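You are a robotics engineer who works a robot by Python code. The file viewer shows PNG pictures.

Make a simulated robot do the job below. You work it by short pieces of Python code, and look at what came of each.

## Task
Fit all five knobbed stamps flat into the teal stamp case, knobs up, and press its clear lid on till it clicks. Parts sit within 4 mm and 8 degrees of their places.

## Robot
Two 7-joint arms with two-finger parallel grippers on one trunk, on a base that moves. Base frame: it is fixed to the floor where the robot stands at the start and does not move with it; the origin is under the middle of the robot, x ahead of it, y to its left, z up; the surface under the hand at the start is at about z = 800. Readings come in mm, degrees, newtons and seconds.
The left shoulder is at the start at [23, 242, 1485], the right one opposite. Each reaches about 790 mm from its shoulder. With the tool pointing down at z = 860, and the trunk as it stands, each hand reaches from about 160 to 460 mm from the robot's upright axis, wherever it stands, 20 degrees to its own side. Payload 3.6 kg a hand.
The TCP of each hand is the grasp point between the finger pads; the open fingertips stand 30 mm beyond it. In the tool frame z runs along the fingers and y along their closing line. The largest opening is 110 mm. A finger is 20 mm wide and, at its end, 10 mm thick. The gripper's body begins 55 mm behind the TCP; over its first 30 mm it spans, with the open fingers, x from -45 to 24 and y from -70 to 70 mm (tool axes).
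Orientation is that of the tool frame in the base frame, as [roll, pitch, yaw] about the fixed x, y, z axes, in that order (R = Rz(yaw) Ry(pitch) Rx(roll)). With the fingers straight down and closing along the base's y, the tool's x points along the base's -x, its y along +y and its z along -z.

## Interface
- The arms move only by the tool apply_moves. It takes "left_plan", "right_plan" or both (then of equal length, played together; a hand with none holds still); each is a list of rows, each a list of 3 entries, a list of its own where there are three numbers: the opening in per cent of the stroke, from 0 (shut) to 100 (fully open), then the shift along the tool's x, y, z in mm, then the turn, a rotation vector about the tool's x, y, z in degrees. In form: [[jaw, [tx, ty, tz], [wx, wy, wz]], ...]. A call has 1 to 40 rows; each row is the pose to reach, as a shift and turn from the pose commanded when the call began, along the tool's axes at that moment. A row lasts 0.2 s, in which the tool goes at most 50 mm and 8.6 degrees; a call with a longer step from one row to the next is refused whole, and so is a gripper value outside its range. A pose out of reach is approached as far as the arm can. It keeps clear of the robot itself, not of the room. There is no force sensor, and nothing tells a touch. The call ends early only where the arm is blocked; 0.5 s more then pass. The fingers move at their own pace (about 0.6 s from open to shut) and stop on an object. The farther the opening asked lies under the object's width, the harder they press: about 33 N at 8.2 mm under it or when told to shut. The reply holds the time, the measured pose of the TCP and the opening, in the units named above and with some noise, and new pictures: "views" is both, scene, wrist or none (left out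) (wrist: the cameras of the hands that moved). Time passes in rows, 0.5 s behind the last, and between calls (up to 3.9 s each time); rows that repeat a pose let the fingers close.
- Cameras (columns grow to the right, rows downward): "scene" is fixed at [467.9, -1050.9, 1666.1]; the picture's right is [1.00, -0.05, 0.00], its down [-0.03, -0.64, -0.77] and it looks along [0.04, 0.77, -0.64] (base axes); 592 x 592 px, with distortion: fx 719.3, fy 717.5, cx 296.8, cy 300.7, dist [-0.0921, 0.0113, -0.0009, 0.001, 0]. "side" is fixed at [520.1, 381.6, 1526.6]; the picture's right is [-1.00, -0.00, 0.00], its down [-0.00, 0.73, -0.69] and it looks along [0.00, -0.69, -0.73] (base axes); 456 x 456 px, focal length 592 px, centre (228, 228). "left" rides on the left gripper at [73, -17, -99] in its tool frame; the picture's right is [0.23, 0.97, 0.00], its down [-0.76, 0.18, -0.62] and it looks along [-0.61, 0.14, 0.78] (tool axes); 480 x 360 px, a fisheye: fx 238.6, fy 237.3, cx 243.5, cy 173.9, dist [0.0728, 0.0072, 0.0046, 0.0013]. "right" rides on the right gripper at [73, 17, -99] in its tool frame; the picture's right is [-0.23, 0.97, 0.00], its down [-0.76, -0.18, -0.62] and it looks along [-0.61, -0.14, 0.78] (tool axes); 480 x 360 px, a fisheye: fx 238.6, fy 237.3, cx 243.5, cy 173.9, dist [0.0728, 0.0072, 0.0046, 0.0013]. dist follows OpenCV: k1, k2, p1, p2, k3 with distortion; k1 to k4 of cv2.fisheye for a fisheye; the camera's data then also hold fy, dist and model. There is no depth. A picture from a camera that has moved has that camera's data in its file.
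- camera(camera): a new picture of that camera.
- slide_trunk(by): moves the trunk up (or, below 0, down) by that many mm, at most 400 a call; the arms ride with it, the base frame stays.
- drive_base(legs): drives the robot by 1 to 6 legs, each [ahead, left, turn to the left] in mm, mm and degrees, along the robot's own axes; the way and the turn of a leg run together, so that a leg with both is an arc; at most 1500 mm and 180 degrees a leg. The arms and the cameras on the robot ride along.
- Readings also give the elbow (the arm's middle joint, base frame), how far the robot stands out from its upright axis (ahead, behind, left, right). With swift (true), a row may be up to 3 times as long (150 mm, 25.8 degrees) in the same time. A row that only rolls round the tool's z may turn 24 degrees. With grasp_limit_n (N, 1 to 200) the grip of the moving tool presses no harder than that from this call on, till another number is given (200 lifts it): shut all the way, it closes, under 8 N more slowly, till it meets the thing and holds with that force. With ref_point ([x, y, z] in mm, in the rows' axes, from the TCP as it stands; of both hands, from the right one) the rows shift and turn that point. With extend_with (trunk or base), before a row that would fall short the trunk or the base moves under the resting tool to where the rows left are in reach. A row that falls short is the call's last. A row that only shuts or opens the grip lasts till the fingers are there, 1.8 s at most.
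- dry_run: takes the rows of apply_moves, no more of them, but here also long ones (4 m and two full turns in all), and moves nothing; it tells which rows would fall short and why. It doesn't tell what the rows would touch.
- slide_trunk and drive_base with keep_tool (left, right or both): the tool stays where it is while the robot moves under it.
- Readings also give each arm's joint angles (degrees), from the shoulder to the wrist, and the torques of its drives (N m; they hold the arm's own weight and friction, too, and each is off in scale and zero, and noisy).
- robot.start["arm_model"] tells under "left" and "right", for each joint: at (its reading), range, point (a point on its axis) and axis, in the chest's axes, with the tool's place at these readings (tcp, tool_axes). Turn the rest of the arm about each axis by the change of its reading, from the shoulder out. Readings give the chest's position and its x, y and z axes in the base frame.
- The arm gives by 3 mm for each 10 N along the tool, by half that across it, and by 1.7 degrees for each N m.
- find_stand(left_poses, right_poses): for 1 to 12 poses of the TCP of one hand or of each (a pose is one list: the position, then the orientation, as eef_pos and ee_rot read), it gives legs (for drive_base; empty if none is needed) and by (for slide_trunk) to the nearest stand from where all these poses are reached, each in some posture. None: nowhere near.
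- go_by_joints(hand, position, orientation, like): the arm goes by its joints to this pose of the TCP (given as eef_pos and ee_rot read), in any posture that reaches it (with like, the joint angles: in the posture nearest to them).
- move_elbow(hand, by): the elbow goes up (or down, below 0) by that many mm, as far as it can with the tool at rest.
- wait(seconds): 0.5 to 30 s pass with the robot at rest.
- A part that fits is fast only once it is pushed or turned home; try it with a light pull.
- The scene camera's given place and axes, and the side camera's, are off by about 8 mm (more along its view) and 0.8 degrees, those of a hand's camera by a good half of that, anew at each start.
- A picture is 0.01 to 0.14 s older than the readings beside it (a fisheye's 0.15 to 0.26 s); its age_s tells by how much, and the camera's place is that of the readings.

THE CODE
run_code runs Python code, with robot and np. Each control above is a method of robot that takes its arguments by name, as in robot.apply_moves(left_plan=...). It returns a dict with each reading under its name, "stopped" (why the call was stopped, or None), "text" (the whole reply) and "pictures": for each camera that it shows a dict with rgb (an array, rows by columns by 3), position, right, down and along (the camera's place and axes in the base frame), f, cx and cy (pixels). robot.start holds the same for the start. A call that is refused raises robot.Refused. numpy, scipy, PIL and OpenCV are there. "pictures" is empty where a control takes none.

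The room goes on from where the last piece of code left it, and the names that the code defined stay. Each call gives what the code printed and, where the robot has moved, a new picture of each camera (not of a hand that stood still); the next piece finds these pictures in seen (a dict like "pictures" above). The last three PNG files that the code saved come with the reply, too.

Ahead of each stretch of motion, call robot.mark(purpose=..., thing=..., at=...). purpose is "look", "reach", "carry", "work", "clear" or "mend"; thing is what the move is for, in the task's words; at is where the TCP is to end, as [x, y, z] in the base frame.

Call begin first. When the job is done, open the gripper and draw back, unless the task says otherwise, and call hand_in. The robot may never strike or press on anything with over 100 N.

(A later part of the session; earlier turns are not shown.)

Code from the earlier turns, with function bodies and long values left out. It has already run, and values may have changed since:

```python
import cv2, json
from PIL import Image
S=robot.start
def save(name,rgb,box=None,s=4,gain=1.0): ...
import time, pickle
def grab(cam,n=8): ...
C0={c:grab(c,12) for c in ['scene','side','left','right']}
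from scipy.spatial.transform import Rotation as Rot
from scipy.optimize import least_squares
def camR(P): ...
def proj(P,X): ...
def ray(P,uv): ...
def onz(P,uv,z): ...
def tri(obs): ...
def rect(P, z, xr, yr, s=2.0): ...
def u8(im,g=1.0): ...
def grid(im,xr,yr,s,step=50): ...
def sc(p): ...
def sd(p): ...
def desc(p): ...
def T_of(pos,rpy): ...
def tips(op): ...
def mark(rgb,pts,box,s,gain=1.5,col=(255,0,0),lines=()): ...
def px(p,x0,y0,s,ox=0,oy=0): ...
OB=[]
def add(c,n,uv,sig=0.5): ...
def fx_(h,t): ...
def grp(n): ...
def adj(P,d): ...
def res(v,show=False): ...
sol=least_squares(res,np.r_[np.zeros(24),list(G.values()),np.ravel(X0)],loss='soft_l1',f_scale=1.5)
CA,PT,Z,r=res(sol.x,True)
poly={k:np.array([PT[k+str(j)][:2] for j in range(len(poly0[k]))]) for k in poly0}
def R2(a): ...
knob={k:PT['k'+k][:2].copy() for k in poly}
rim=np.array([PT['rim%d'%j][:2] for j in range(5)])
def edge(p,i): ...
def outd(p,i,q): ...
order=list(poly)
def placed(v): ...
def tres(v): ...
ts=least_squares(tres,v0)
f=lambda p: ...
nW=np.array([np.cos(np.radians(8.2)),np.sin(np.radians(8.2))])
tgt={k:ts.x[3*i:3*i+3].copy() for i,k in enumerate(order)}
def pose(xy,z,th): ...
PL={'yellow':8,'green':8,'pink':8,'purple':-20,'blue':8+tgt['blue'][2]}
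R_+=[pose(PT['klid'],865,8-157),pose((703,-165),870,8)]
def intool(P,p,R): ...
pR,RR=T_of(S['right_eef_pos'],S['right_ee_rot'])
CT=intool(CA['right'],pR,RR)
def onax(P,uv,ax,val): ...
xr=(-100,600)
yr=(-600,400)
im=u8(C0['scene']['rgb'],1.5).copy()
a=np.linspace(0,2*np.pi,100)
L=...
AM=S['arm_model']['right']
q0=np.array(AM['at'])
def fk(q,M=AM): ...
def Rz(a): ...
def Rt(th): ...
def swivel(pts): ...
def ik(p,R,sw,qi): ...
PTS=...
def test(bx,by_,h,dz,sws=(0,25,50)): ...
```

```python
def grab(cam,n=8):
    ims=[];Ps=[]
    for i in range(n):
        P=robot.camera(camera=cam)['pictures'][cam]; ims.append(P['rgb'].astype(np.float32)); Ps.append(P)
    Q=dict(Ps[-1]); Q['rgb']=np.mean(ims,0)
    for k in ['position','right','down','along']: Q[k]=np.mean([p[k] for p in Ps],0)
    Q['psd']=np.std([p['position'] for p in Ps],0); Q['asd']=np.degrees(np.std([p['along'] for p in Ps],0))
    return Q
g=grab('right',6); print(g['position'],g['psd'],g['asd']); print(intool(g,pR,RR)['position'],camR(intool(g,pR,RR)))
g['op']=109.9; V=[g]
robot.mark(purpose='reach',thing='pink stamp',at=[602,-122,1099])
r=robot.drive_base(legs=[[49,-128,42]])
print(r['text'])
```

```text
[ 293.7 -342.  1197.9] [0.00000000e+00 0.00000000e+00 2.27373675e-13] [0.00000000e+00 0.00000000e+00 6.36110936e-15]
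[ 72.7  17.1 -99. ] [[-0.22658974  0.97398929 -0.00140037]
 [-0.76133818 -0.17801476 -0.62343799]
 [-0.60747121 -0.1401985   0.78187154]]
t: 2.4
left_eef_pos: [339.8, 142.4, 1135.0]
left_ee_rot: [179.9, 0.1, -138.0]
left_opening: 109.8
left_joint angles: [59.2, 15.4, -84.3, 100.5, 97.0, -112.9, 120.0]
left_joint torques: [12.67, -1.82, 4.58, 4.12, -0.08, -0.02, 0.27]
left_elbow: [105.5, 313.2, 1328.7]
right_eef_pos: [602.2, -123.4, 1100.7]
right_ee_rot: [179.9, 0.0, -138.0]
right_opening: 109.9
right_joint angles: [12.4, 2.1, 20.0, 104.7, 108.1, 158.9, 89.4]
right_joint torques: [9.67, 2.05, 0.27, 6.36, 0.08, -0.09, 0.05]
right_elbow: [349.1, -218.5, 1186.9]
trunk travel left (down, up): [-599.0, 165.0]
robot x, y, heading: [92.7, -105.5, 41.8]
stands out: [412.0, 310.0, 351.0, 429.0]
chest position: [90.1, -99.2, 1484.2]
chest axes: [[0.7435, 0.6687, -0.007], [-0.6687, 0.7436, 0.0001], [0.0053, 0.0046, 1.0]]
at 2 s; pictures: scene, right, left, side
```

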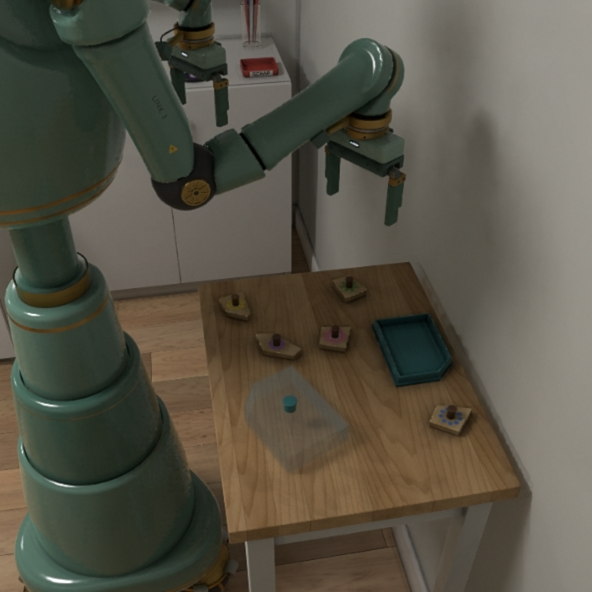

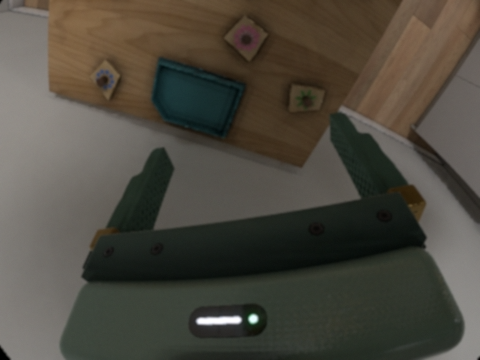

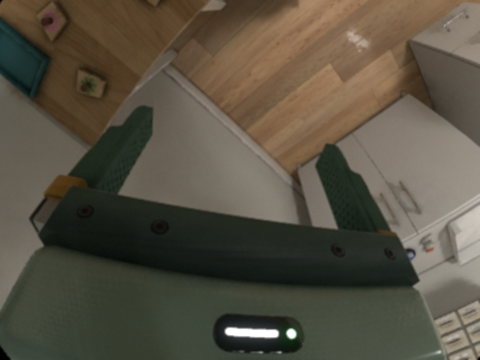

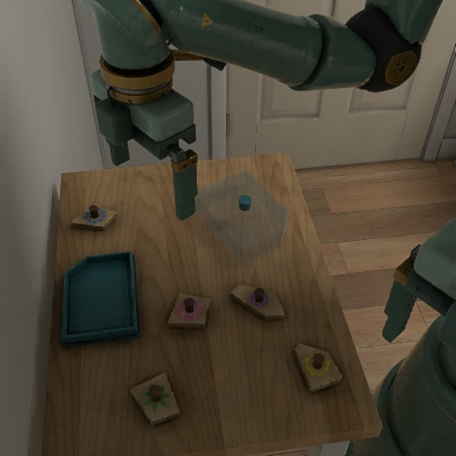

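```python
LOG=[S,r]
def view(r,n=10,tag=''):
    g=grab('right',n); g['p'],g['R']=T_of(r['right_eef_pos'],r['right_ee_rot']); g['op']=r['right_opening']; g['tag']=tag; g['q']=r['right_joint angles']
    V.append(g); return g
V[0]['p'],V[0]['R']=pR,RR; V[0]['tag']='start'; V[0]['rgb']=C0['right']['rgb']
g=view(r,12,'after drive'); print(intool(g,g['p'],g['R'])['position'])
F1={c:grab(c,3) for c in ['scene','side']}
robot.mark(purpose='reach',thing='pink stamp',at=[602,-123,911])
r=robot.slide_trunk(by=-190); LOG.append(r)
print(r['text'])
g=view(r,16,'after trunk'); print(intool(g,g['p'],g['R'])['position'])
F2={c:grab(c,3) for c in ['scene','side']}
save('a.png',V[1]['rgb'],(40,0,360,180),4,2.0)
save('b.png',V[2]['rgb'],(0,0,480,260),3,2.0)
```

```text
[ 72.48933397  18.74689858 -97.76742941]
t: 5.4
left_eef_pos: [339.5, 142.6, 945.4]
left_ee_rot: [179.9, 0.1, -138.0]
left_opening: 109.8
left_joint angles: [77.1, 15.1, -101.8, 105.0, 98.4, -94.7, 122.1]
left_joint torques: [12.17, -1.12, 4.83, 2.8, -0.15, 0.02, 0.19]
left_elbow: [143.2, 345.5, 1201.9]
right_eef_pos: [601.7, -121.7, 909.6]
right_ee_rot: [179.9, 0.0, -138.0]
right_opening: 109.9
right_joint angles: [11.4, 4.4, 18.6, 109.5, 107.9, 163.7, 87.8]
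right_joint torques: [9.56, 2.58, 0.77, 5.74, 0.09, -0.04, 0.08]
right_elbow: [352.3, -227.2, 990.6]
trunk travel left (down, up): [-409.0, 355.0]
robot x, y, heading: [92.5, -105.4, 41.7]
stands out: [417.0, 310.0, 353.0, 429.0]
chest position: [108.1, -84.3, 1296.5]
chest axes: [[0.7423, 0.6666, -0.0676], [-0.6681, 0.744, -0.0002], [0.0502, 0.0453, 0.9977]]
[  73.63455769   16.28378463 -100.27173217]
at 5 s; pictures: scene, right, left, side, a.png, b.png
```

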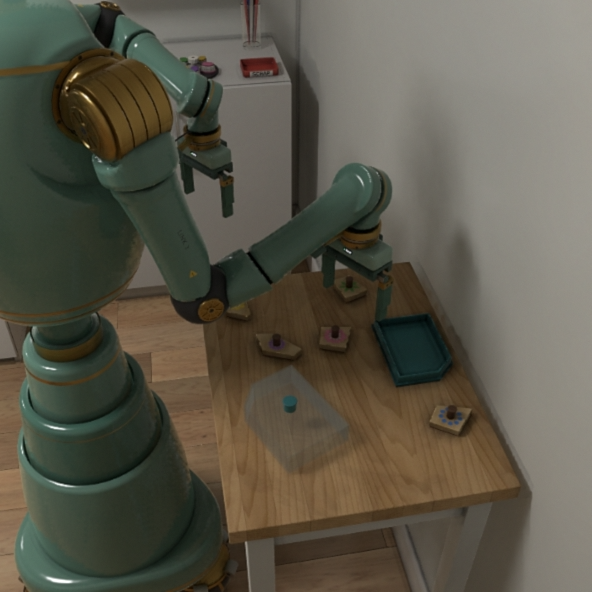

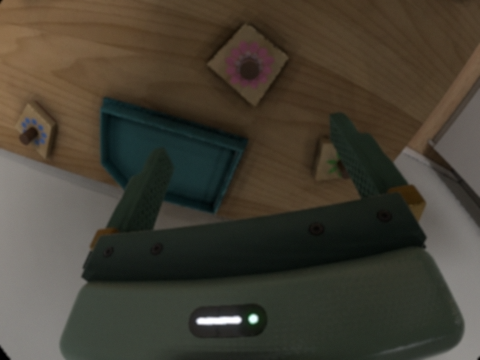

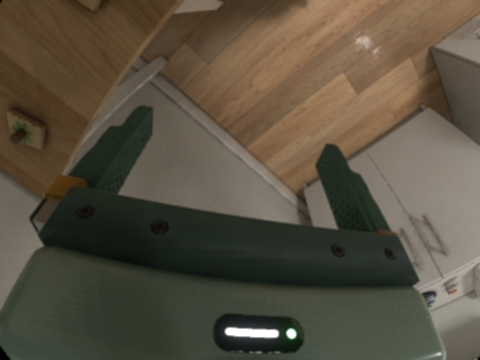

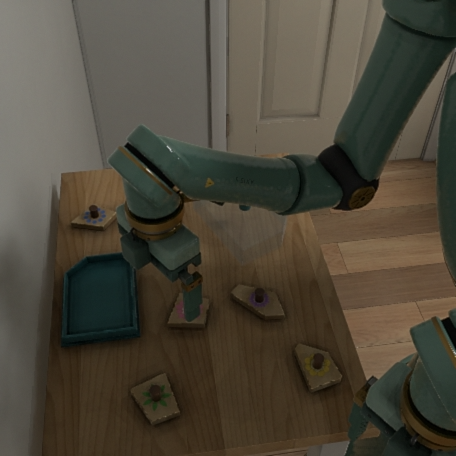

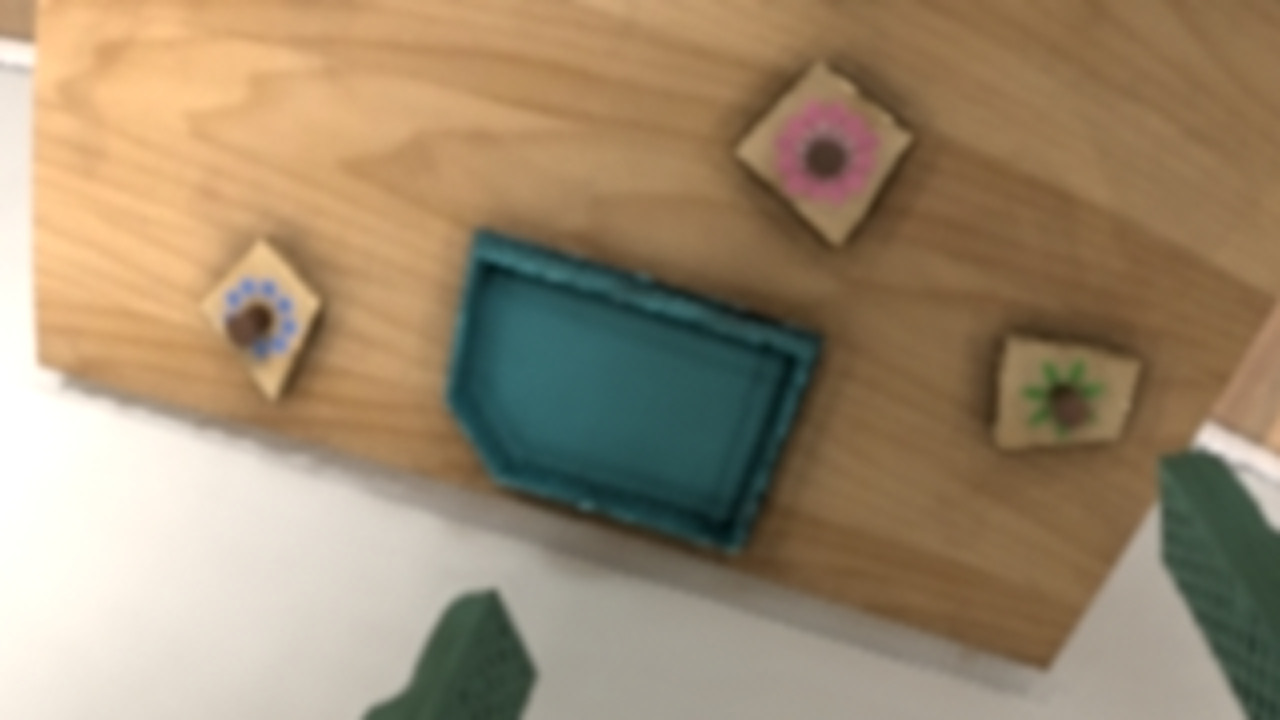

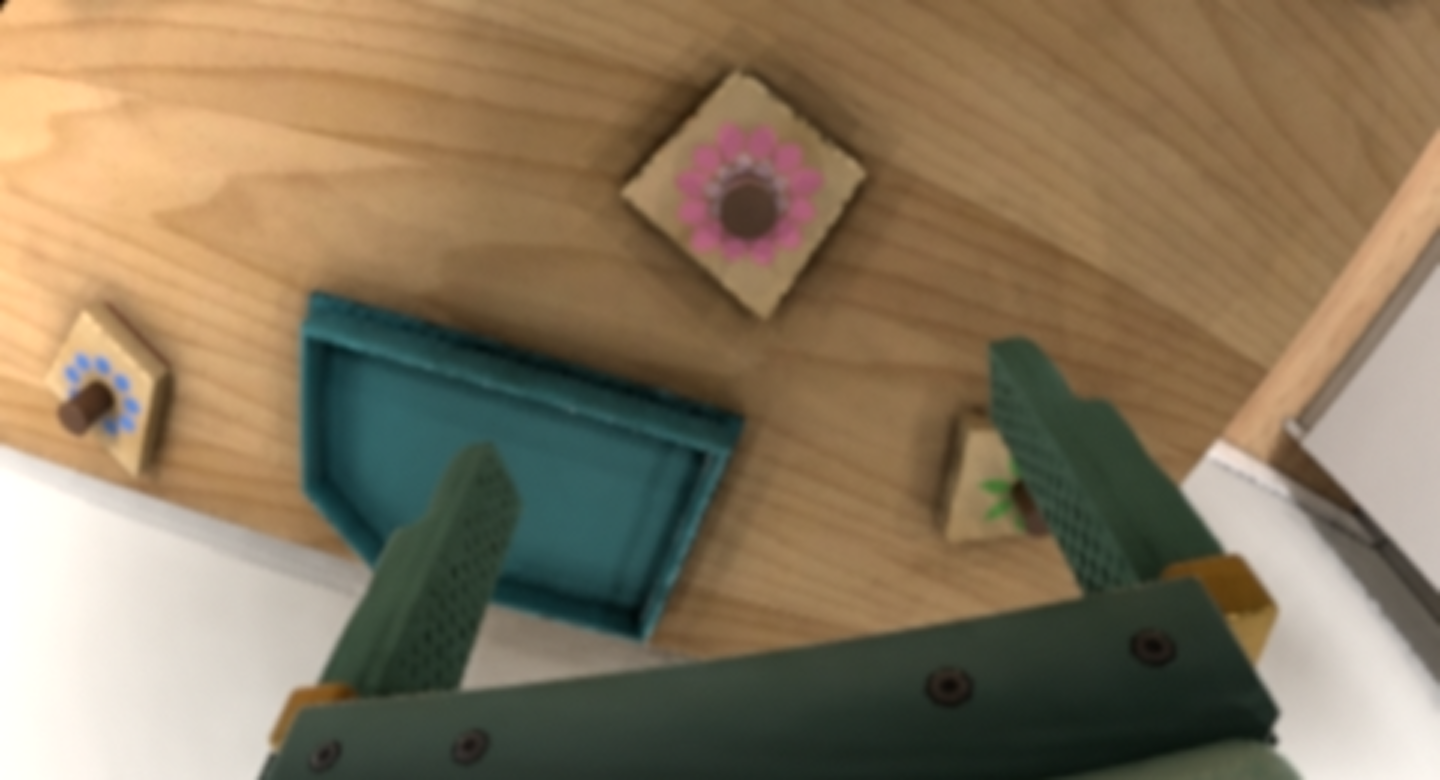

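```python
for v in V: print(v['tag'],v['position'].round(2),v['psd'].round(2),v['asd'].round(3),v['p'],camR(v).round(4).tolist())
print(seen['right']['position'], LOG[1]['pictures'].keys())
g=grab('right',3); print(g['position'],g['psd'])
MT=intool(V[0],pR,RR); 
def overlay(P,rgb=None,s=3,box=(0,0,480,260),gain=2.0):
    L=[proj(P,np.c_[np.vstack([poly[k],poly[k][:1]]),np.full(len(poly[k])+1,Z['top'])]) for k in poly]
    L=[l for l in L if np.all(np.abs(l-240)<300)]
    rr=np.vstack([np.linspace(rim[i],rim[(i+1)%5],8) for i in range(5)])
    L.append(proj(P,np.c_[rr,np.full(len(rr),Z['rim'])]))
    return mark(P['rgb'] if rgb is None else rgb,proj(P,[PT['k'+k] for k in poly]),box,s,gain,lines=L)
def fromtool(CT,p,R,rgb=None):
    Q=dict(CT); Q['position']=p+R@CT['position']; Q['right'],Q['down'],Q['along']=camR(CT)@R.T
    if rgb is not None: Q['rgb']=rgb
    return Q
def tcp_of(v):
    R=camR(v).T@camR(MT); return np.asarray(v['position'])-R@MT['position'],R
for i,n in [(1,'a.png'),(2,'b.png')]:
    p,R=tcp_of(V[i]); print(p,Rot.from_matrix(R).as_euler('xyz',degrees=True))
    Image.fromarray(overlay(fromtool(CT,p,R,V[i]['rgb']))).save(n)
```

```text
start [ 293.7 -342.  1197.9] [0. 0. 0.] [0. 0. 0.] [ 366.4 -359.1 1098.9] [[0.2266, 0.974, 0.0014], [0.7613, -0.178, 0.6234], [0.6075, -0.1402, -0.7819]]
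after drive [ 535.9 -158.1 1198.5] [0. 0. 0.] [0. 0. 0.] [ 602.2 -123.4 1100.7] [[-0.4827, 0.8758, 0.0008], [0.6856, 0.3773, 0.6226], [0.545, 0.301, -0.7826]]
after trunk [ 536.2 -159.  1009.9] [0. 0. 0.] [0. 0. 0.] [ 601.7 -121.7  909.6] [[-0.4839, 0.8752, -0.0001], [0.6849, 0.3787, 0.6225], [0.5448, 0.3012, -0.7826]]
[ 536.2 -159.  1009.9] dict_keys(['scene'])
[ 536.2 -159.  1009.9] [0. 0. 0.]
[ 601.33093999 -122.31907877 1099.41812594] [-1.79979006e+02 -6.95268139e-02 -1.38043551e+02]
[ 601.61473508 -123.20726132  910.81169448] [-1.79933822e+02 -8.52991063e-02 -1.37966421e+02]
at 5 s; pictures: a.png, b.png
```

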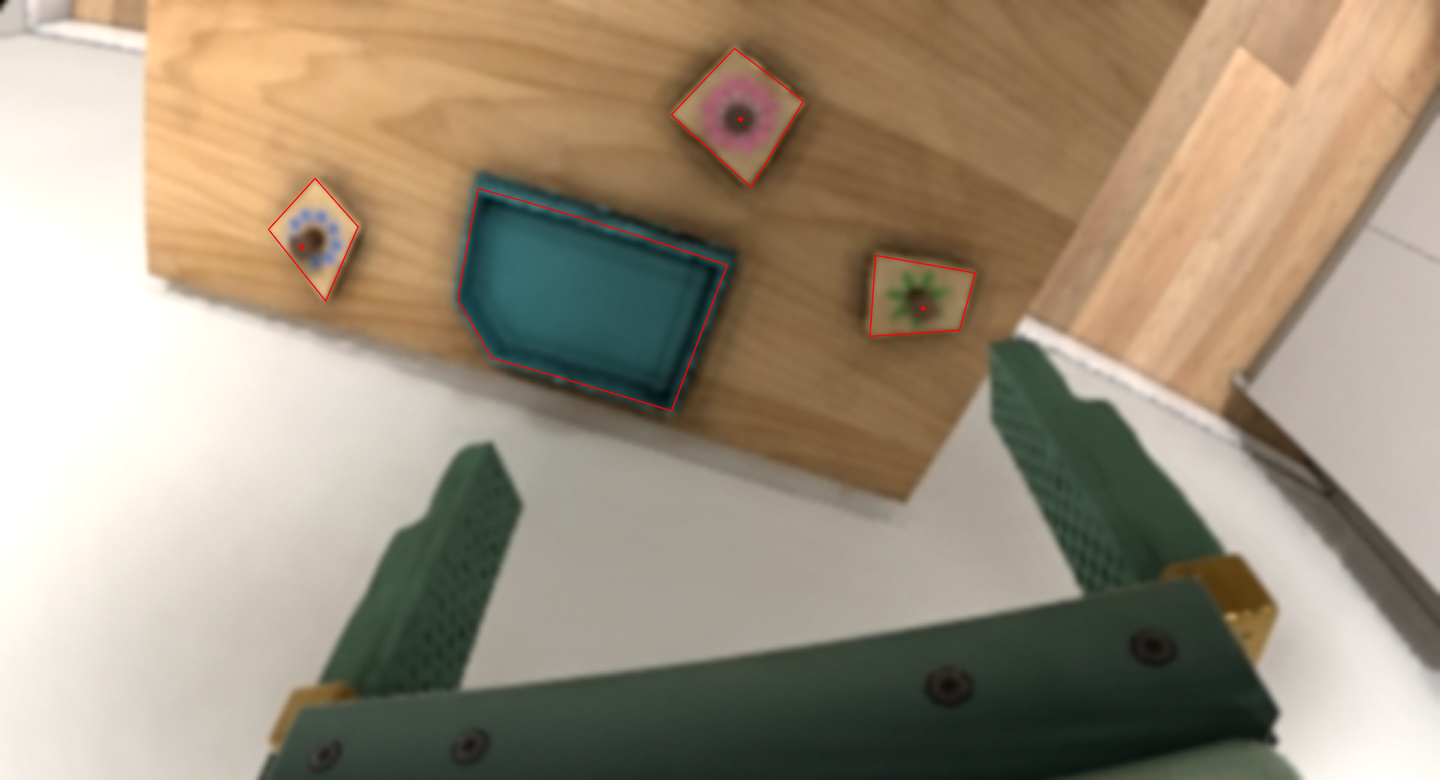

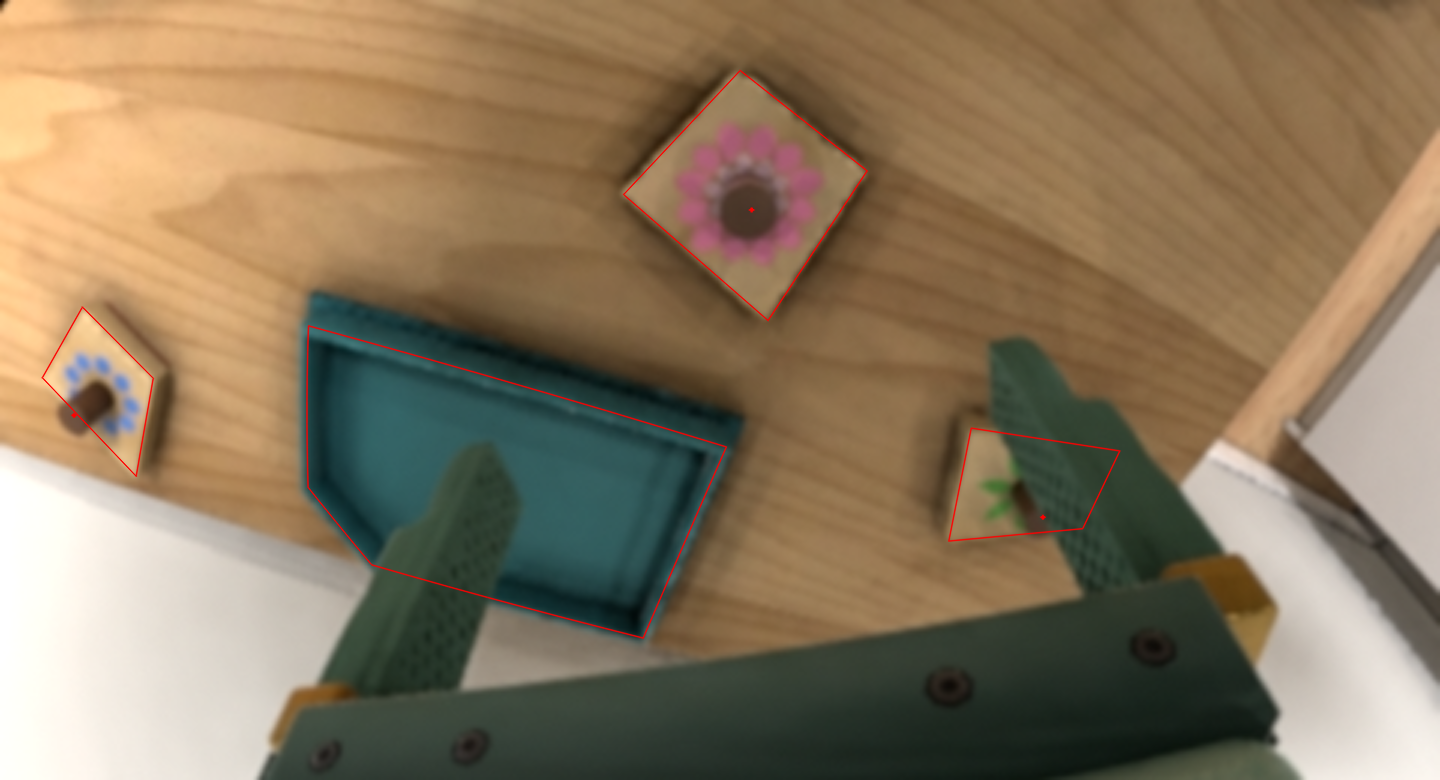

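```python
from scipy import ndimage as ndi
g=grab('right',30); V[2]['rgb']=(V[2]['rgb']*16+g['rgb']*30)/46
def sharp(im,sig=1.0,k=0.01):
    im=np.asarray(im,np.float32); pad=16; I=np.pad(im,((pad,pad),(pad,pad),(0,0)),'reflect')
    fy=np.fft.fftfreq(I.shape[0])[:,None]; fx=np.fft.fftfreq(I.shape[1])[None]
    H=np.exp(-2*np.pi**2*sig**2*(fx**2+fy**2)); Wn=H*(1+k)/(H*H+k)
    return np.real(np.fft.ifft2(np.fft.fft2(I,axes=(0,1))*Wn[...,None],axes=(0,1)))[pad:-pad,pad:-pad].astype(np.float32)
save('a.png',sharp(V[2]['rgb'],1.0,0.005),(90,85,260,225),8,3.0)
save('b.png',sharp(V[2]['rgb'],1.0,0.005),(0,90,80,170),10,1.8)
save('c.png',C0['side']['rgb'],(55,245,150,350),11,3.0)
def centroid(p):
    q=np.roll(p,-1,0); c=p[:,0]*q[:,1]-p[:,1]*q[:,0]; return ((p+q)*c[:,None]).sum(0)/(3*c.sum())
for k in poly: print(k,(centroid(poly[k])-knob[k]).round(1))
print(centroid(rim), centroid(np.array([PT['lid%d'%j][:2] for j in range(5)])),PT['klid'])
```

```text
yellow [0.1 0.3]
green [0.3 1.7]
pink [ 0.4 -0.1]
purple [0.  0.4]
blue [ 0.5 -1.1]
[ 703.7987653  -164.59651393] [ 487.72084771 -327.50280222] [ 485.0557717  -325.21557314  852.84808627]
at 5 s; pictures: a.png, b.png, c.png
```

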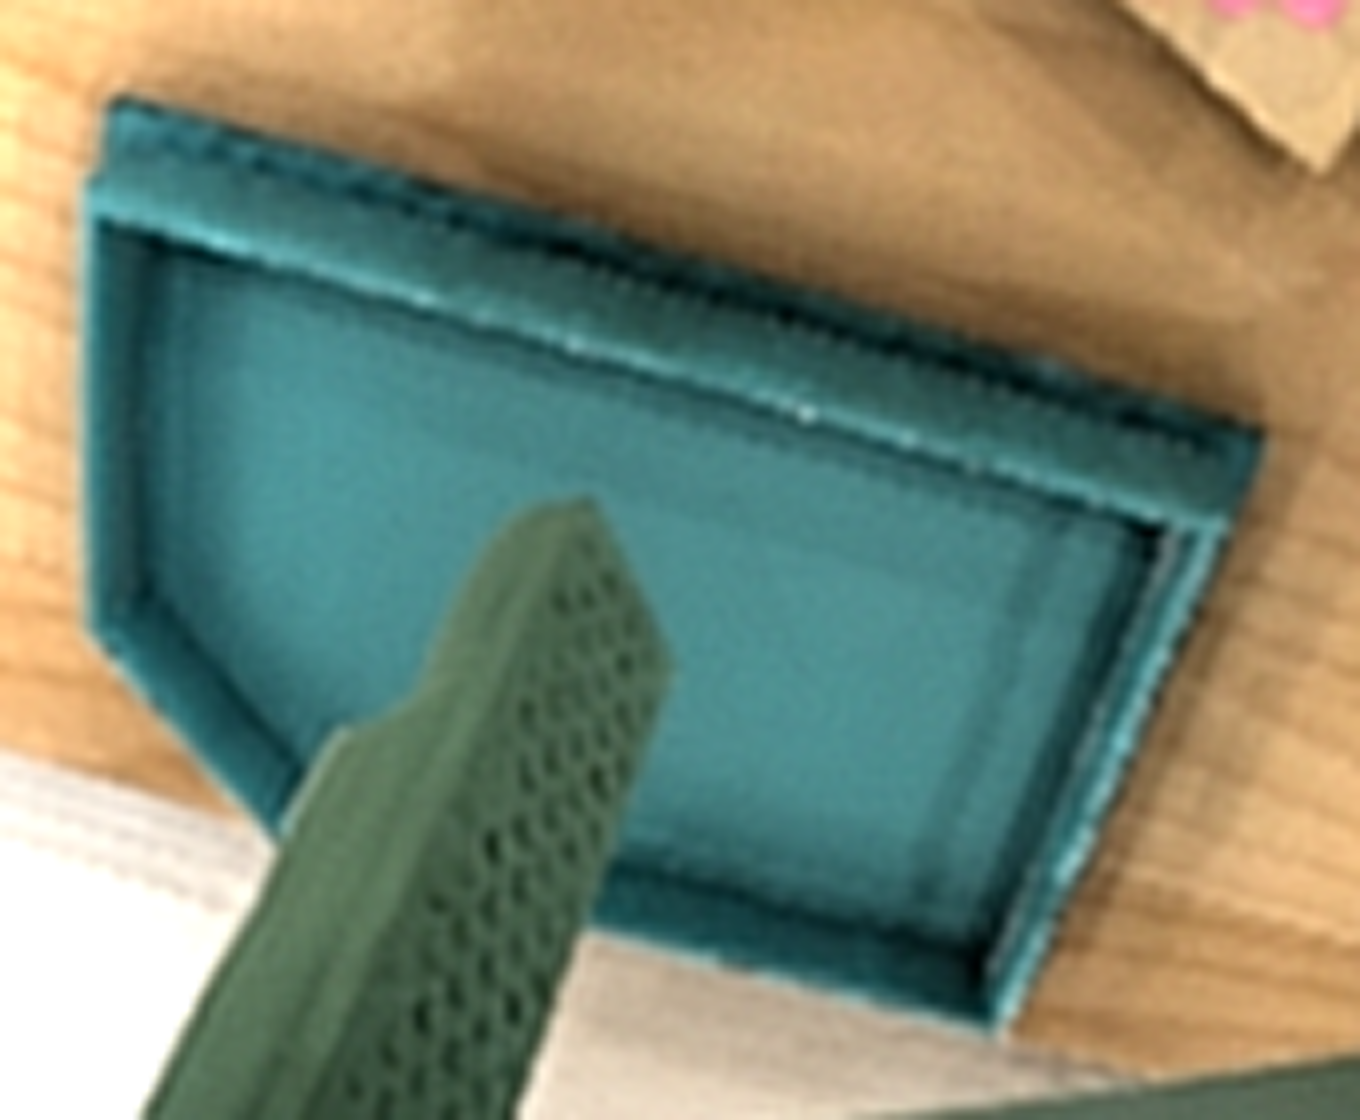

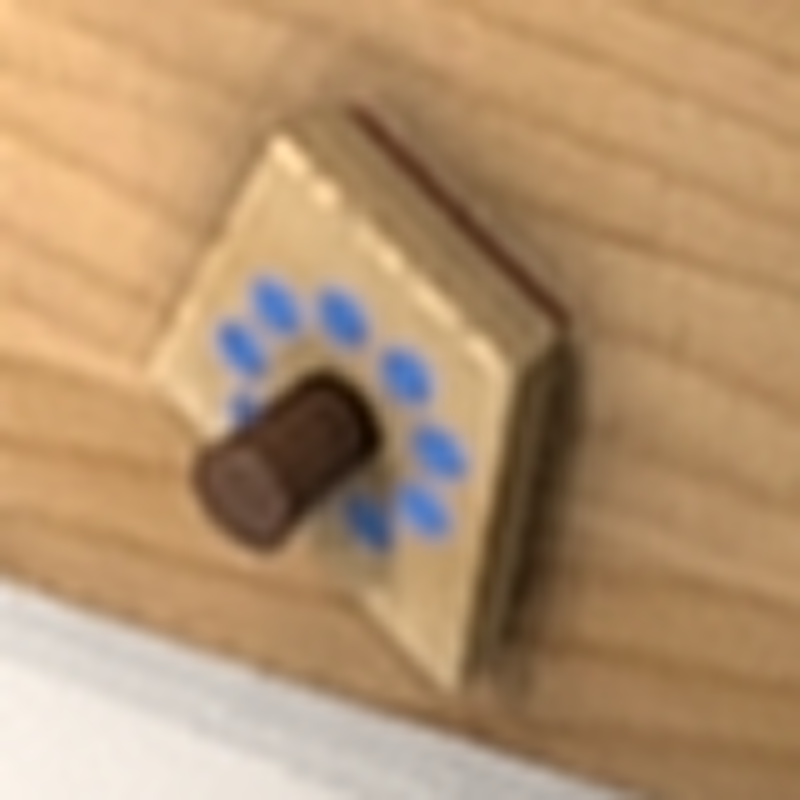

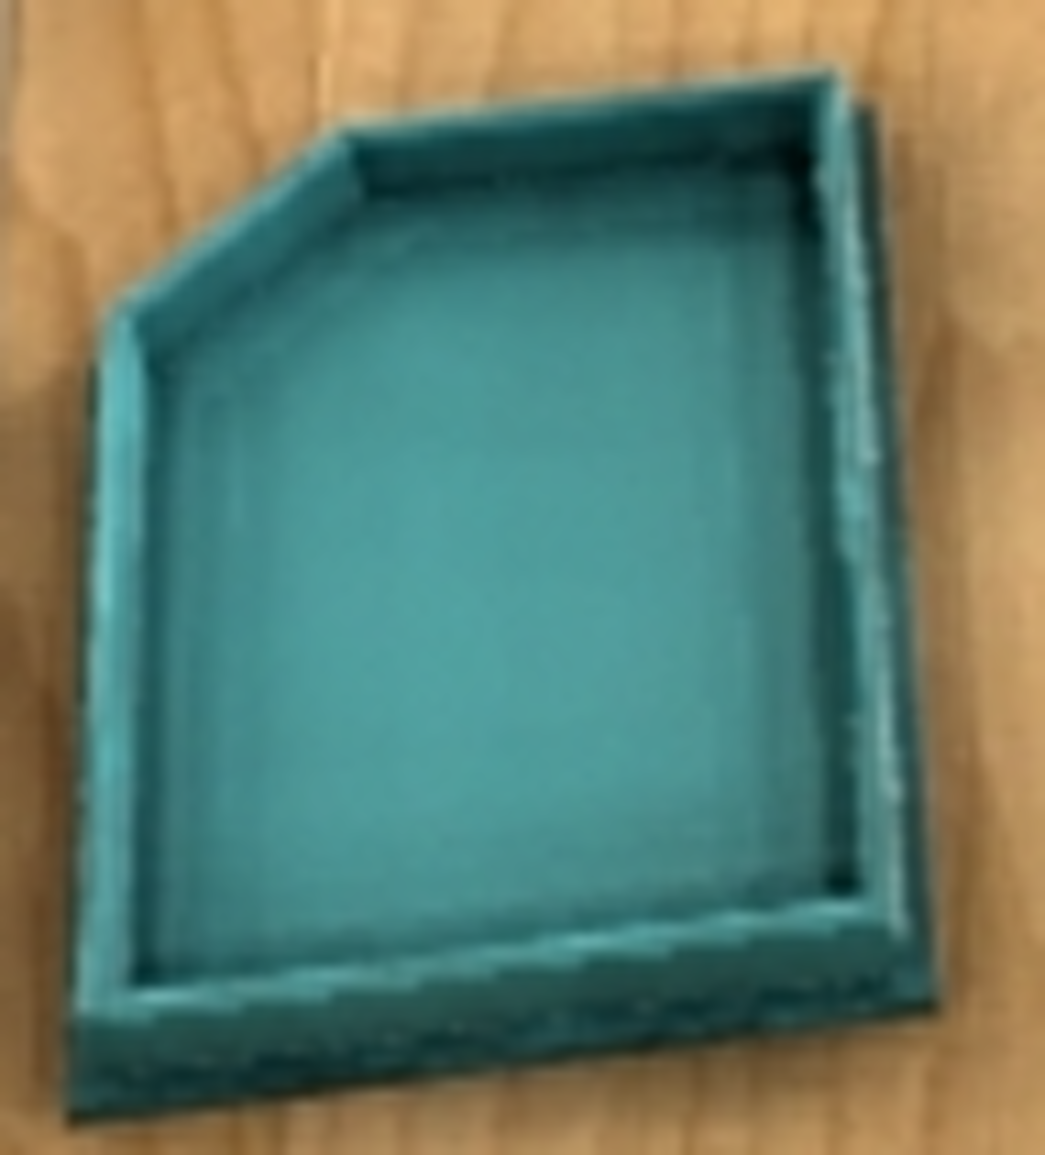

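```python
PAR={}; PRI={}
def setp(k,v,sig=None,mean=None):
    PAR[k]=np.array(v,float)
    if sig is not None: PRI[k]=(np.array(v if mean is None else mean,float),np.broadcast_to(np.array(sig,float),PAR[k].shape).copy())
def rv(d): return cv2.Rodrigues(np.radians(np.asarray(d,float)))[0]
MTp=np.array(MT['position']); MTR=camR(MT)
setp('he',np.r_[CT['position']-MTp,np.degrees(Rot.from_matrix(camR(CT).T@MTR).as_rotvec())],[3,3,3,.4,.4,.4],np.zeros(6))
for i,c in enumerate(['scene','side']): setp('cam_'+c,sol.x[6*i:6*i+6],[7,7,7,.6,.6,.6],np.zeros(6))
setp('zT',[796.],5); setp('hs',[14.],3); setp('knob',[18.5,7.2],[3,1])
for k in poly:
    setp('shape_'+k,(poly[k]-knob[k]).ravel(),3); setp('pose_'+k+'0',np.r_[knob[k],0],[10,10,1e-3])
cc=rim.mean(0); ex=R2(9)@[1,0]; cc=(rim[0]+rim[3])/2
setp('pose_case0',np.r_[cc,9],[10,10,5]); setp('case',[51,72.5,32,27,2.5,18,4],[4,4,5,5,2,4,2])  # a,b,cx,cy,flange,top,flange top
lidp=np.array([PT['lid%d'%j][:2] for j in range(5)])
VW={}
def add_view(name,g,objs,cmd=None):
    p1,R1=tcp_of(g); p=(p1+g['p'])/2; R=Rot.from_matrix([R1,g['R']]).mean().as_matrix()
    VW[name]=dict(kind='hand',P=g,p=p,R=R,op=g['op'],objs=objs,rgb=g['rgb'],M={}); setp('v_'+name,np.zeros(6),[.55,.55,.55,.07,.07,.07])
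def add_fixed(name,c,g,objs): VW[name]=dict(kind='fixed',c=c,P=g,objs=objs,rgb=g['rgb'],M={})
def vkeys(n): return ['he','v_'+n] if VW[n]['kind']=='hand' else ['cam_'+VW[n]['c']]
def vtool(n):
    d=PAR['v_'+n]; return VW[n]['p']+d[:3],rv(d[3:])@VW[n]['R']
def vcam(n):
    w=VW[n]
    if w['kind']=='hand':
        p,R=vtool(n); h=PAR['he']; return p+R@(MTp+h[:3]),MTR@rv(h[3:]).T@R.T
    if 'R0' not in w: w['R0']=camR(w['P'])
    d=PAR['cam_'+w['c']]; return np.asarray(w['P']['position'])+d[:3],w['R0']@rv(d[3:]).T
def vP(n):
    Q=dict(VW[n]['P']); Q['position'],R=vcam(n); Q['right'],Q['down'],Q['along']=R; Q['rgb']=VW[n]['rgb']; return Q
def offs(p,d):
    e=np.roll(p,-1,0)-p; e/=np.linalg.norm(e,axis=1)[:,None]; n=np.c_[e[:,1],-e[:,0]]; m=np.roll(n,1,0)
    return p+d*(n+m)/(1+np.sum(n*m,1))[:,None]
def casepoly():
    a,b,cx,cy=PAR['case'][:4]; return np.array([[-a,-b],[a-cx,-b],[a,-b+cy],[a,b],[-a,b]])
def shape(k): return PAR['shape_'+k].reshape(-1,2)
# an object: (kind, name, posekey, level) ; level: 'table','case','hand'
def okeys(o):
    kind,k,pk,lev=o
    if kind=='finger': return []
    if kind=='case': return ['case',pk,'zT']
    ks=['shape_'+k,pk,'knob']
    return ks+{'table':['zT','hs'],'case':['zT','hs','floor'],'hand':[]}[lev]
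setp('floor',[4.],2)
def opose(o,n):
    kind,k,pk,lev=o
    if kind=='finger': return vtool(n)
    x=PAR[pk]
    if lev=='hand':
        p,R=vtool(n); R=R@np.diag([-1.,1,-1]); return p+R@x[:3],R@rv([x[4],x[5],0])@rv([0,0,x[3]])
    z=PAR['zT'][0]
    if kind=='stamp': z+=PAR['hs'][0]+(PAR['floor'][0] if lev=='case' else 0)
    return np.array([x[0],x[1],z]),rv([0,0,x[2]])
def z3(p,z): return np.c_[p,np.full(len(p),z)]
def olines(o,n):
    kind,k,pk,lev=o
    if kind=='stamp': A=z3(shape(k),0); return A,np.roll(A,-1,0)
    if kind=='case':
        c=PAR['case']; p=casepoly(); f=offs(p,c[4]); Ls=[z3(p,c[5]),z3(f,c[6]),z3(f,0.3)]
        return np.vstack(Ls),np.vstack([np.roll(L,-1,0) for L in Ls])
    if kind=='finger':
        h=VW[n]['op']/2; A=[];B=[]
        for s in(-1,1): A+=[[-10,s*h,-15],[-9,s*h,30]]; B+=[[-10,s*h,28],[9,s*h,30]]
        return np.array(A,float),np.array(B,float)
def hit_prism(C,X,p,R,pl,z0,z1):
    c=R.T@(C-p); d=(X-C)@R; e=np.roll(pl,-1,0)-pl; N=np.vstack([np.c_[e[:,1],-e[:,0],np.zeros(len(e))],[[0,0,1],[0,0,-1]]]); b=np.r_[np.sum(N[:-2,:2]*pl,1),z1,-z0]
    den=d@N.T; num=b-N@c; den=np.where(np.abs(den)<1e-9,1e-9,den); t=num/den
    return np.maximum(np.where(den<0,t,-np.inf).max(1),0)<np.minimum(np.where(den>0,t,np.inf).min(1),0.995)
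def box2(x0,x1,y0,y1): return np.array([[x0,y0],[x1,y0],[x1,y1],[x0,y1]],float)
circ=lambda r,m=12: r*np.c_[np.cos(np.arange(m)*2*np.pi/m),np.sin(np.arange(m)*2*np.pi/m)]
def occl(n,X,me=None,knobself=True,mg=2.2):
    w=VW[n]; C,_=vcam(n); oc=np.zeros(len(X),bool)
    if w['kind']=='hand':
        p,R=vtool(n); h=w['op']/2
        if me is None or me[0]!='finger':
            for s in(-1,1):
                y=sorted([s*(h-mg),s*(h+10+mg)]); oc|=hit_prism(C,X,p,R,box2(-10-mg,10+mg,*y),-50,30+mg*.7)
                y=sorted([s*(h-mg),s*(h+15+mg)]); oc|=hit_prism(C,X,p,R,box2(-10-mg,12+mg,*y),-50,12)
        oc|=hit_prism(C,X,p,R,box2(-45,24.5,-75,75),-90,-53)
    for o in w['objs']:
        if o[0]!='stamp': continue
        p,R=opose(o,n)
        if o!=me or knobself: oc|=hit_prism(C,X,p,R,circ(PAR['knob'][1]+mg),0,PAR['knob'][0]+1)
        if o!=me and (o[3]=='hand' or (me is not None and me[0]=='case')): oc|=hit_prism(C,X,p,R,offs(shape(o[1]),mg if o[3]=='hand' else 0),-PAR['hs'][0],0)
    for f in w.get('mask',[]): oc|=f(proj(vP(n),X))
    return oc
def camrays(P,uv):
    Q=dict(P); Q['right'],Q['down'],Q['along']=np.eye(3); return ray(Q,uv)
def search(img,uv,nr,rng,thr):
    # strongest fall of img along nr
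    t=np.arange(-rng-.75,rng+.751,.25); tg=np.c_[-nr[:,1],nr[:,0]]; pr=0
    for a in(-1,0,1):
        q=uv[:,None]+t[None,:,None]*nr[:,None]+a*.8*tg[:,None]; pr=pr+ndi.map_coordinates(img,[q[...,1],q[...,0]],order=3,mode='nearest')/3
    gr=-(pr[:,4:]-pr[:,:-4]); tt=t[2:-2]; i=gr.argmax(1); ok=(i>0)&(i<len(tt)-1); i=np.clip(i,1,len(tt)-2); j=np.arange(len(i))
    a,b,c=gr[j,i-1],gr[j,i],gr[j,i+1]; d=tt[i]+.25*np.clip(.5*(a-c)/(a-2*b+c-1e-9),-1,1); ok&=b>thr
    return uv+d[:,None]*nr,ok,b
def measure(n,rng=2.0):
    w=VW[n]; P=vP(n); C=P['position']; rgb=w['rgb']; H,Wd=rgb.shape[:2]
    lum=(rgb[...,0]*.5+rgb[...,1]*.4+rgb[...,2]*.1); red=rgb[...,0]; w['M']={}
    for o in w['objs']:
        p,R=opose(o,n); A,B=olines(o,n); Aw=A@R.T+p; Bw=B@R.T+p; out=[]
        idx=range(len(A))
        if o[0]=='case':
            idx=[]; c=R.T@(C-p)
            for j in range(5):
                e=B[j]-A[j]; nn=np.array([e[1],-e[0],0])/np.linalg.norm(e)
                sl=[((A[j+5*m]-c)@nn)/(c[2]-A[j+5*m][2]) for m in range(3)]; idx.append(j+5*int(np.argmax(sl)))
        for i in idx:
            L=np.linalg.norm(Bw[i]-Aw[i]); lp=np.linalg.norm(np.diff(proj(P,np.array([Aw[i],Bw[i]])),axis=0))
            mar=(2.2/max(lp,1e-3))+(4/L if o[0]=='case' else 0)
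            if mar>.48 or lp>600: continue
            s=np.linspace(mar,1-mar,max(2,int(lp/2.5)))[:,None]; X=Aw[i]*(1-s)+Bw[i]*s; uv=proj(P,X)
            tg=proj(P,X+(Bw[i]-Aw[i])/L*.5)-uv; tg/=np.linalg.norm(tg,axis=1)[:,None]; nr=np.c_[-tg[:,1],tg[:,0]]
            if o[0]=='finger': ins=X+R@np.array([3,np.sign(A[i][1])*3,-3.])
            else: e=(B[i]-A[i])/L; ins=X+R@np.array([-e[1],e[0],0])
            nr*=-np.sign(np.sum((proj(P,ins)-uv)*nr,1))[:,None]
            vis=(uv[:,0]>5)&(uv[:,0]<Wd-5)&(uv[:,1]>5)&(uv[:,1]<H-5)&(((X-C)@camR(P)[2])>0)&~occl(n,X,o)
            if not vis.any(): continue
            if o[0]=='stamp': q,ok,b=search(lum,uv,nr,rng,1.6)
            else: q,ok,b=search(-red,uv,nr,rng,2.5)
            ok&=vis
            if ok.sum()>=1: out.append(np.c_[np.full(ok.sum(),i),q[ok],b[ok]])
        if o[0]=='stamp' and o[3]!='hand':
            hk,rk=PAR['knob']; a=np.arange(16)*np.pi/8; d=np.c_[np.cos(a),np.sin(a),np.zeros(16)]; X=(d*rk+[0,0,hk])@R.T+p
            vd=X-C; fa=np.sum((d@R.T)*vd,1)/vd[:,2]*-1; uv=proj(P,X); nr=proj(P,X+d@R.T*.3)-uv; nr/=np.linalg.norm(nr,axis=1)[:,None]
            vis=(fa>-0.03)&(uv[:,0]>5)&(uv[:,0]<Wd-5)&(uv[:,1]>5)&(uv[:,1]<H-5)&~occl(n,X,o,False)
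            q,ok,b=search(-lum,uv,nr,rng,2.); ok&=vis
            if ok.any(): out.append(np.c_[np.full(ok.sum(),-1),q[ok],b[ok]])
        if out:
            m=np.vstack(out); w['M'][o]=dict(i=m[:,0].astype(int),uv=m[:,1:3],g=m[:,3],d=camrays(P,m[:,1:3]))
def eres(n,o):
    m=VW[n]['M'][o]; C,Rc=vcam(n); p,R=opose(o,n); c=R.T@(C-p); d=m['d']@Rc@R; A,B=olines(o,n); f=VW[n]['P']['f']
    N=np.cross(A-c,B-c); N/=np.linalg.norm(N,axis=1)[:,None]; r=f*np.sum(N[m['i']]*d,1); k=m['i']<0
    if k.any():
        hk,rk=PAR['knob']; t=(hk-c[2])/d[k,2]; X=c+d[k]*t[:,None]; r[k]=(np.hypot(X[:,0],X[:,1])-rk)*f/t*np.abs(d[k,2])**.5
    return r
EXTRA=[]
def blocks(views=None):
    Bs=[]
    for n in (views or VW):
        for o,m in VW[n]['M'].items():
            sig=np.hypot(0.45,2.0/m['g'])*(1.5 if o[0]=='finger' else 1)
            Bs.append((vkeys(n)+okeys(o),(lambda n=n,o=o,sig=sig:eres(n,o)/sig),True))
    return Bs+EXTRA
def solve(free=None,it=4,views=None,verbose=True):
    Bs=blocks(views); ks=[k for k in PAR if free is None or k in free]; ix={};N=0
    for k in ks: ix[k]=slice(N,N+PAR[k].size); N+=PAR[k].size
    for _ in range(it):
        Hh=np.eye(N)*1e-6; b=np.zeros(N); cost=0; cnt=0
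        for k in ks:
            if k in PRI: m,s=PRI[k]; Hh[ix[k],ix[k]]+=np.diag(1/s**2); b[ix[k]]-=(PAR[k]-m)/s**2
        for keys,fn,rob in Bs:
            keys=[k for k in dict.fromkeys(keys) if k in ix]
            if not keys: continue
            r=fn(); J=[];cols=[]
            for k in keys:
                for j in range(PAR[k].size):
                    PAR[k][j]+=1e-3; J.append((fn()-r)/1e-3); PAR[k][j]-=1e-3; cols.append(ix[k].start+j)
            J=np.array(J).T; wt=1/(1+(r/1.0)**2) if rob else np.ones(len(r))
            Hh[np.ix_(cols,cols)]+=J.T@(J*wt[:,None]); b[cols]-=J.T@(wt*r); cost+=np.sum(wt*r*r); cnt+=len(r)
        d=np.linalg.solve(Hh,b)
        for k in ks: PAR[k]+=d[ix[k]]
    cov=np.sqrt(np.diag(np.linalg.inv(Hh)))
    if verbose: print('rms',round(np.sqrt(cost/cnt),3),cnt,'step',np.abs(d).max().round(3))
    return {k:cov[ix[k]] for k in ks}
def show(n,name,box=None,s=3,gain=2.0,pts=True,extra=()):
    P=vP(n); Ls=list(extra)
    for o in VW[n]['objs']:
        p,R=opose(o,n); A,B=olines(o,n); ii=range(len(A)) if o[0]!='case' else (sorted(set(VW[n]['M'][o]['i'])|set(range(5))) if o in VW[n]['M'] else range(5))
        for i in ii: Ls.append(proj(P,np.linspace(A[i],B[i],8)@R.T+p))
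        if o[0]=='stamp': c=circ(PAR['knob'][1],24); Ls.append(proj(P,z3(np.vstack([c,c[:1]]),PAR['knob'][0])@R.T+p))
    box=box or (0,0,P['rgb'].shape[1],min(P['rgb'].shape[0],260) if VW[n]['kind']=='hand' else P['rgb'].shape[0])
    im=mark(P['rgb'],[],box,s,gain,lines=[l for l in Ls if np.abs(l).max()<1500])
    if pts:
        for m in VW[n]['M'].values():
            for q in m['uv']: cv2.circle(im,(int(round((q[0]-box[0]+.5)*s-.5)),int(round((q[1]-box[1]+.5)*s-.5))),1,(0,255,255),-1)
    Image.fromarray(im).save(name)
ST={k:('stamp',k,'pose_'+k+'0','table') for k in poly}; CASE=('case','case','pose_case0','table'); FING=('finger','f',None,'hand')
allo=lambda: list(ST.values())+[CASE]
add_fixed('scene0','scene',C0['scene'],allo()); add_fixed('side0','side',C0['side'],allo())
for i in range(3): add_view('h%d'%i,V[i],allo()+[FING])
# table corners as points
for nme in ['T00','T10','T11','T01']: setp(nme,PT[nme][:2],10)
def ptblock(n,key,uv,sig=0.6):
    EXTRA.append((vkeys(n)+[key,'zT'],(lambda:(proj(vP(n),np.r_[PAR[key],PAR['zT']])-uv)/sig),True))
for c,nme,uv,sg in OB:
    if nme[0]=='T' and c!='left': ptblock({'scene':'scene0','side':'side0','right':'h0'}[c],nme,uv)
ptblock('h1','T10',px((38,362),40,0,4)); ptblock('h1','T11',px((1047,669),40,0,4))
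t0=time.time()
for rng in (3,2,1.5):
    for n in VW: measure(n,rng)
    SD=solve()
print(time.time()-t0)
np.set_printoptions(precision=2,suppress=True,linewidth=150)
for k in PAR: print(k,PAR[k],'+-',SD[k])
show('h2','a.png'); show('h1','b.png',(40,0,360,180),4); show('side0','c.png',(50,190,360,430),4)
```

```text
rms 0.403 1541 step 0.43
rms 0.391 1579 step 0.097
rms 0.388 1577 step 0.14
19.010923624038696
he [ 5.23 -0.76 -3.94  0.23 -0.19 -0.34] +- [0.22 0.27 0.24 0.07 0.1  0.1 ]
cam_scene [ -6.95 -15.     3.27  -0.09  -0.63   0.66] +- [2.71 2.19 2.43 0.09 0.1  0.11]
cam_side [ 1.56 -4.79 -9.6  -0.39  0.57 -0.27] +- [1.81 1.66 1.66 0.1  0.1  0.11]
zT [797.06] +- [0.86]
hs [12.8] +- [0.25]
knob [19.1   7.28] +- [0.24 0.12]
shape_yellow [-32.59  18.71 -17.81 -20.22  21.73 -35.08  27.91 -26.81  11.36  35.77] +- [0.49 0.47 0.66 0.6  1.28 0.65 0.55 1.57 0.43 0.49]
pose_yellow0 [393.85 -45.28   0.  ] +- [0.58 0.67 0.  ]
shape_green [-32.07  19.87  -9.19 -36.59  35.77 -11.29   3.84  34.63] +- [0.38 0.44 0.35 0.37 0.37 0.37 0.46 0.43]
pose_green0 [608.32   2.66  -0.  ] +- [0.64 0.7  0.  ]
shape_pink [-22.86  25.1  -29.17 -19.49  16.06 -31.43  30.84  23.87] +- [0.27 0.24 0.27 0.24 0.24 0.24 0.26 0.25]
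pose_pink0 [ 571.38 -136.85   -0.  ] +- [0.52 0.46 0.  ]
shape_purple [-36.5   27.5  -25.11 -13.36  29.26 -28.98  43.28 -12.17  -7.65  29.56] +- [0.5  0.58 0.55 0.53 0.81 0.47 0.63 0.57 0.83 0.55]
pose_purple0 [ 468.33 -155.83    0.  ] +- [0.51 0.52 0.  ]
shape_blue [-17.55  24.86 -35.37  -8.92   7.84 -31.15  38.72  15.46] +- [0.46 0.38 0.43 0.41 0.49 0.45 0.49 0.38]
pose_blue0 [ 738.92 -328.84   -0.  ] +- [0.86 0.7  0.  ]
pose_case0 [ 707.26 -165.43    9.08] +- [0.71 0.54 0.12]
case [48.33 71.05 28.75 29.64  7.1  19.33  7.06] +- [0.6  0.61 0.8  0.98 0.61 0.66 0.7 ]
floor [4.] +- [2.]
v_h0 [ 0.09  0.2  -0.11 -0.   -0.03  0.04] +- [0.5  0.5  0.48 0.06 0.06 0.06]
v_h1 [-0.08  0.33  0.06  0.04  0.01 -0.02] +- [0.42 0.42 0.43 0.06 0.06 0.05]
v_h2 [-0.02 -0.41  0.07 -0.05  0.   -0.01] +- [0.43 0.41 0.44 0.06 0.06 0.05]
T00 [ 396.93 -516.72] +- [1.04 1.32]
T10 [ 820.82 -452.83] +- [1.29 1.18]
T11 [739.42  96.15] +- [1.49 1.51]
T01 [317.06  34.68] +- [0.96 1.07]
at 5 s; pictures: a.png, b.png, c.png
```

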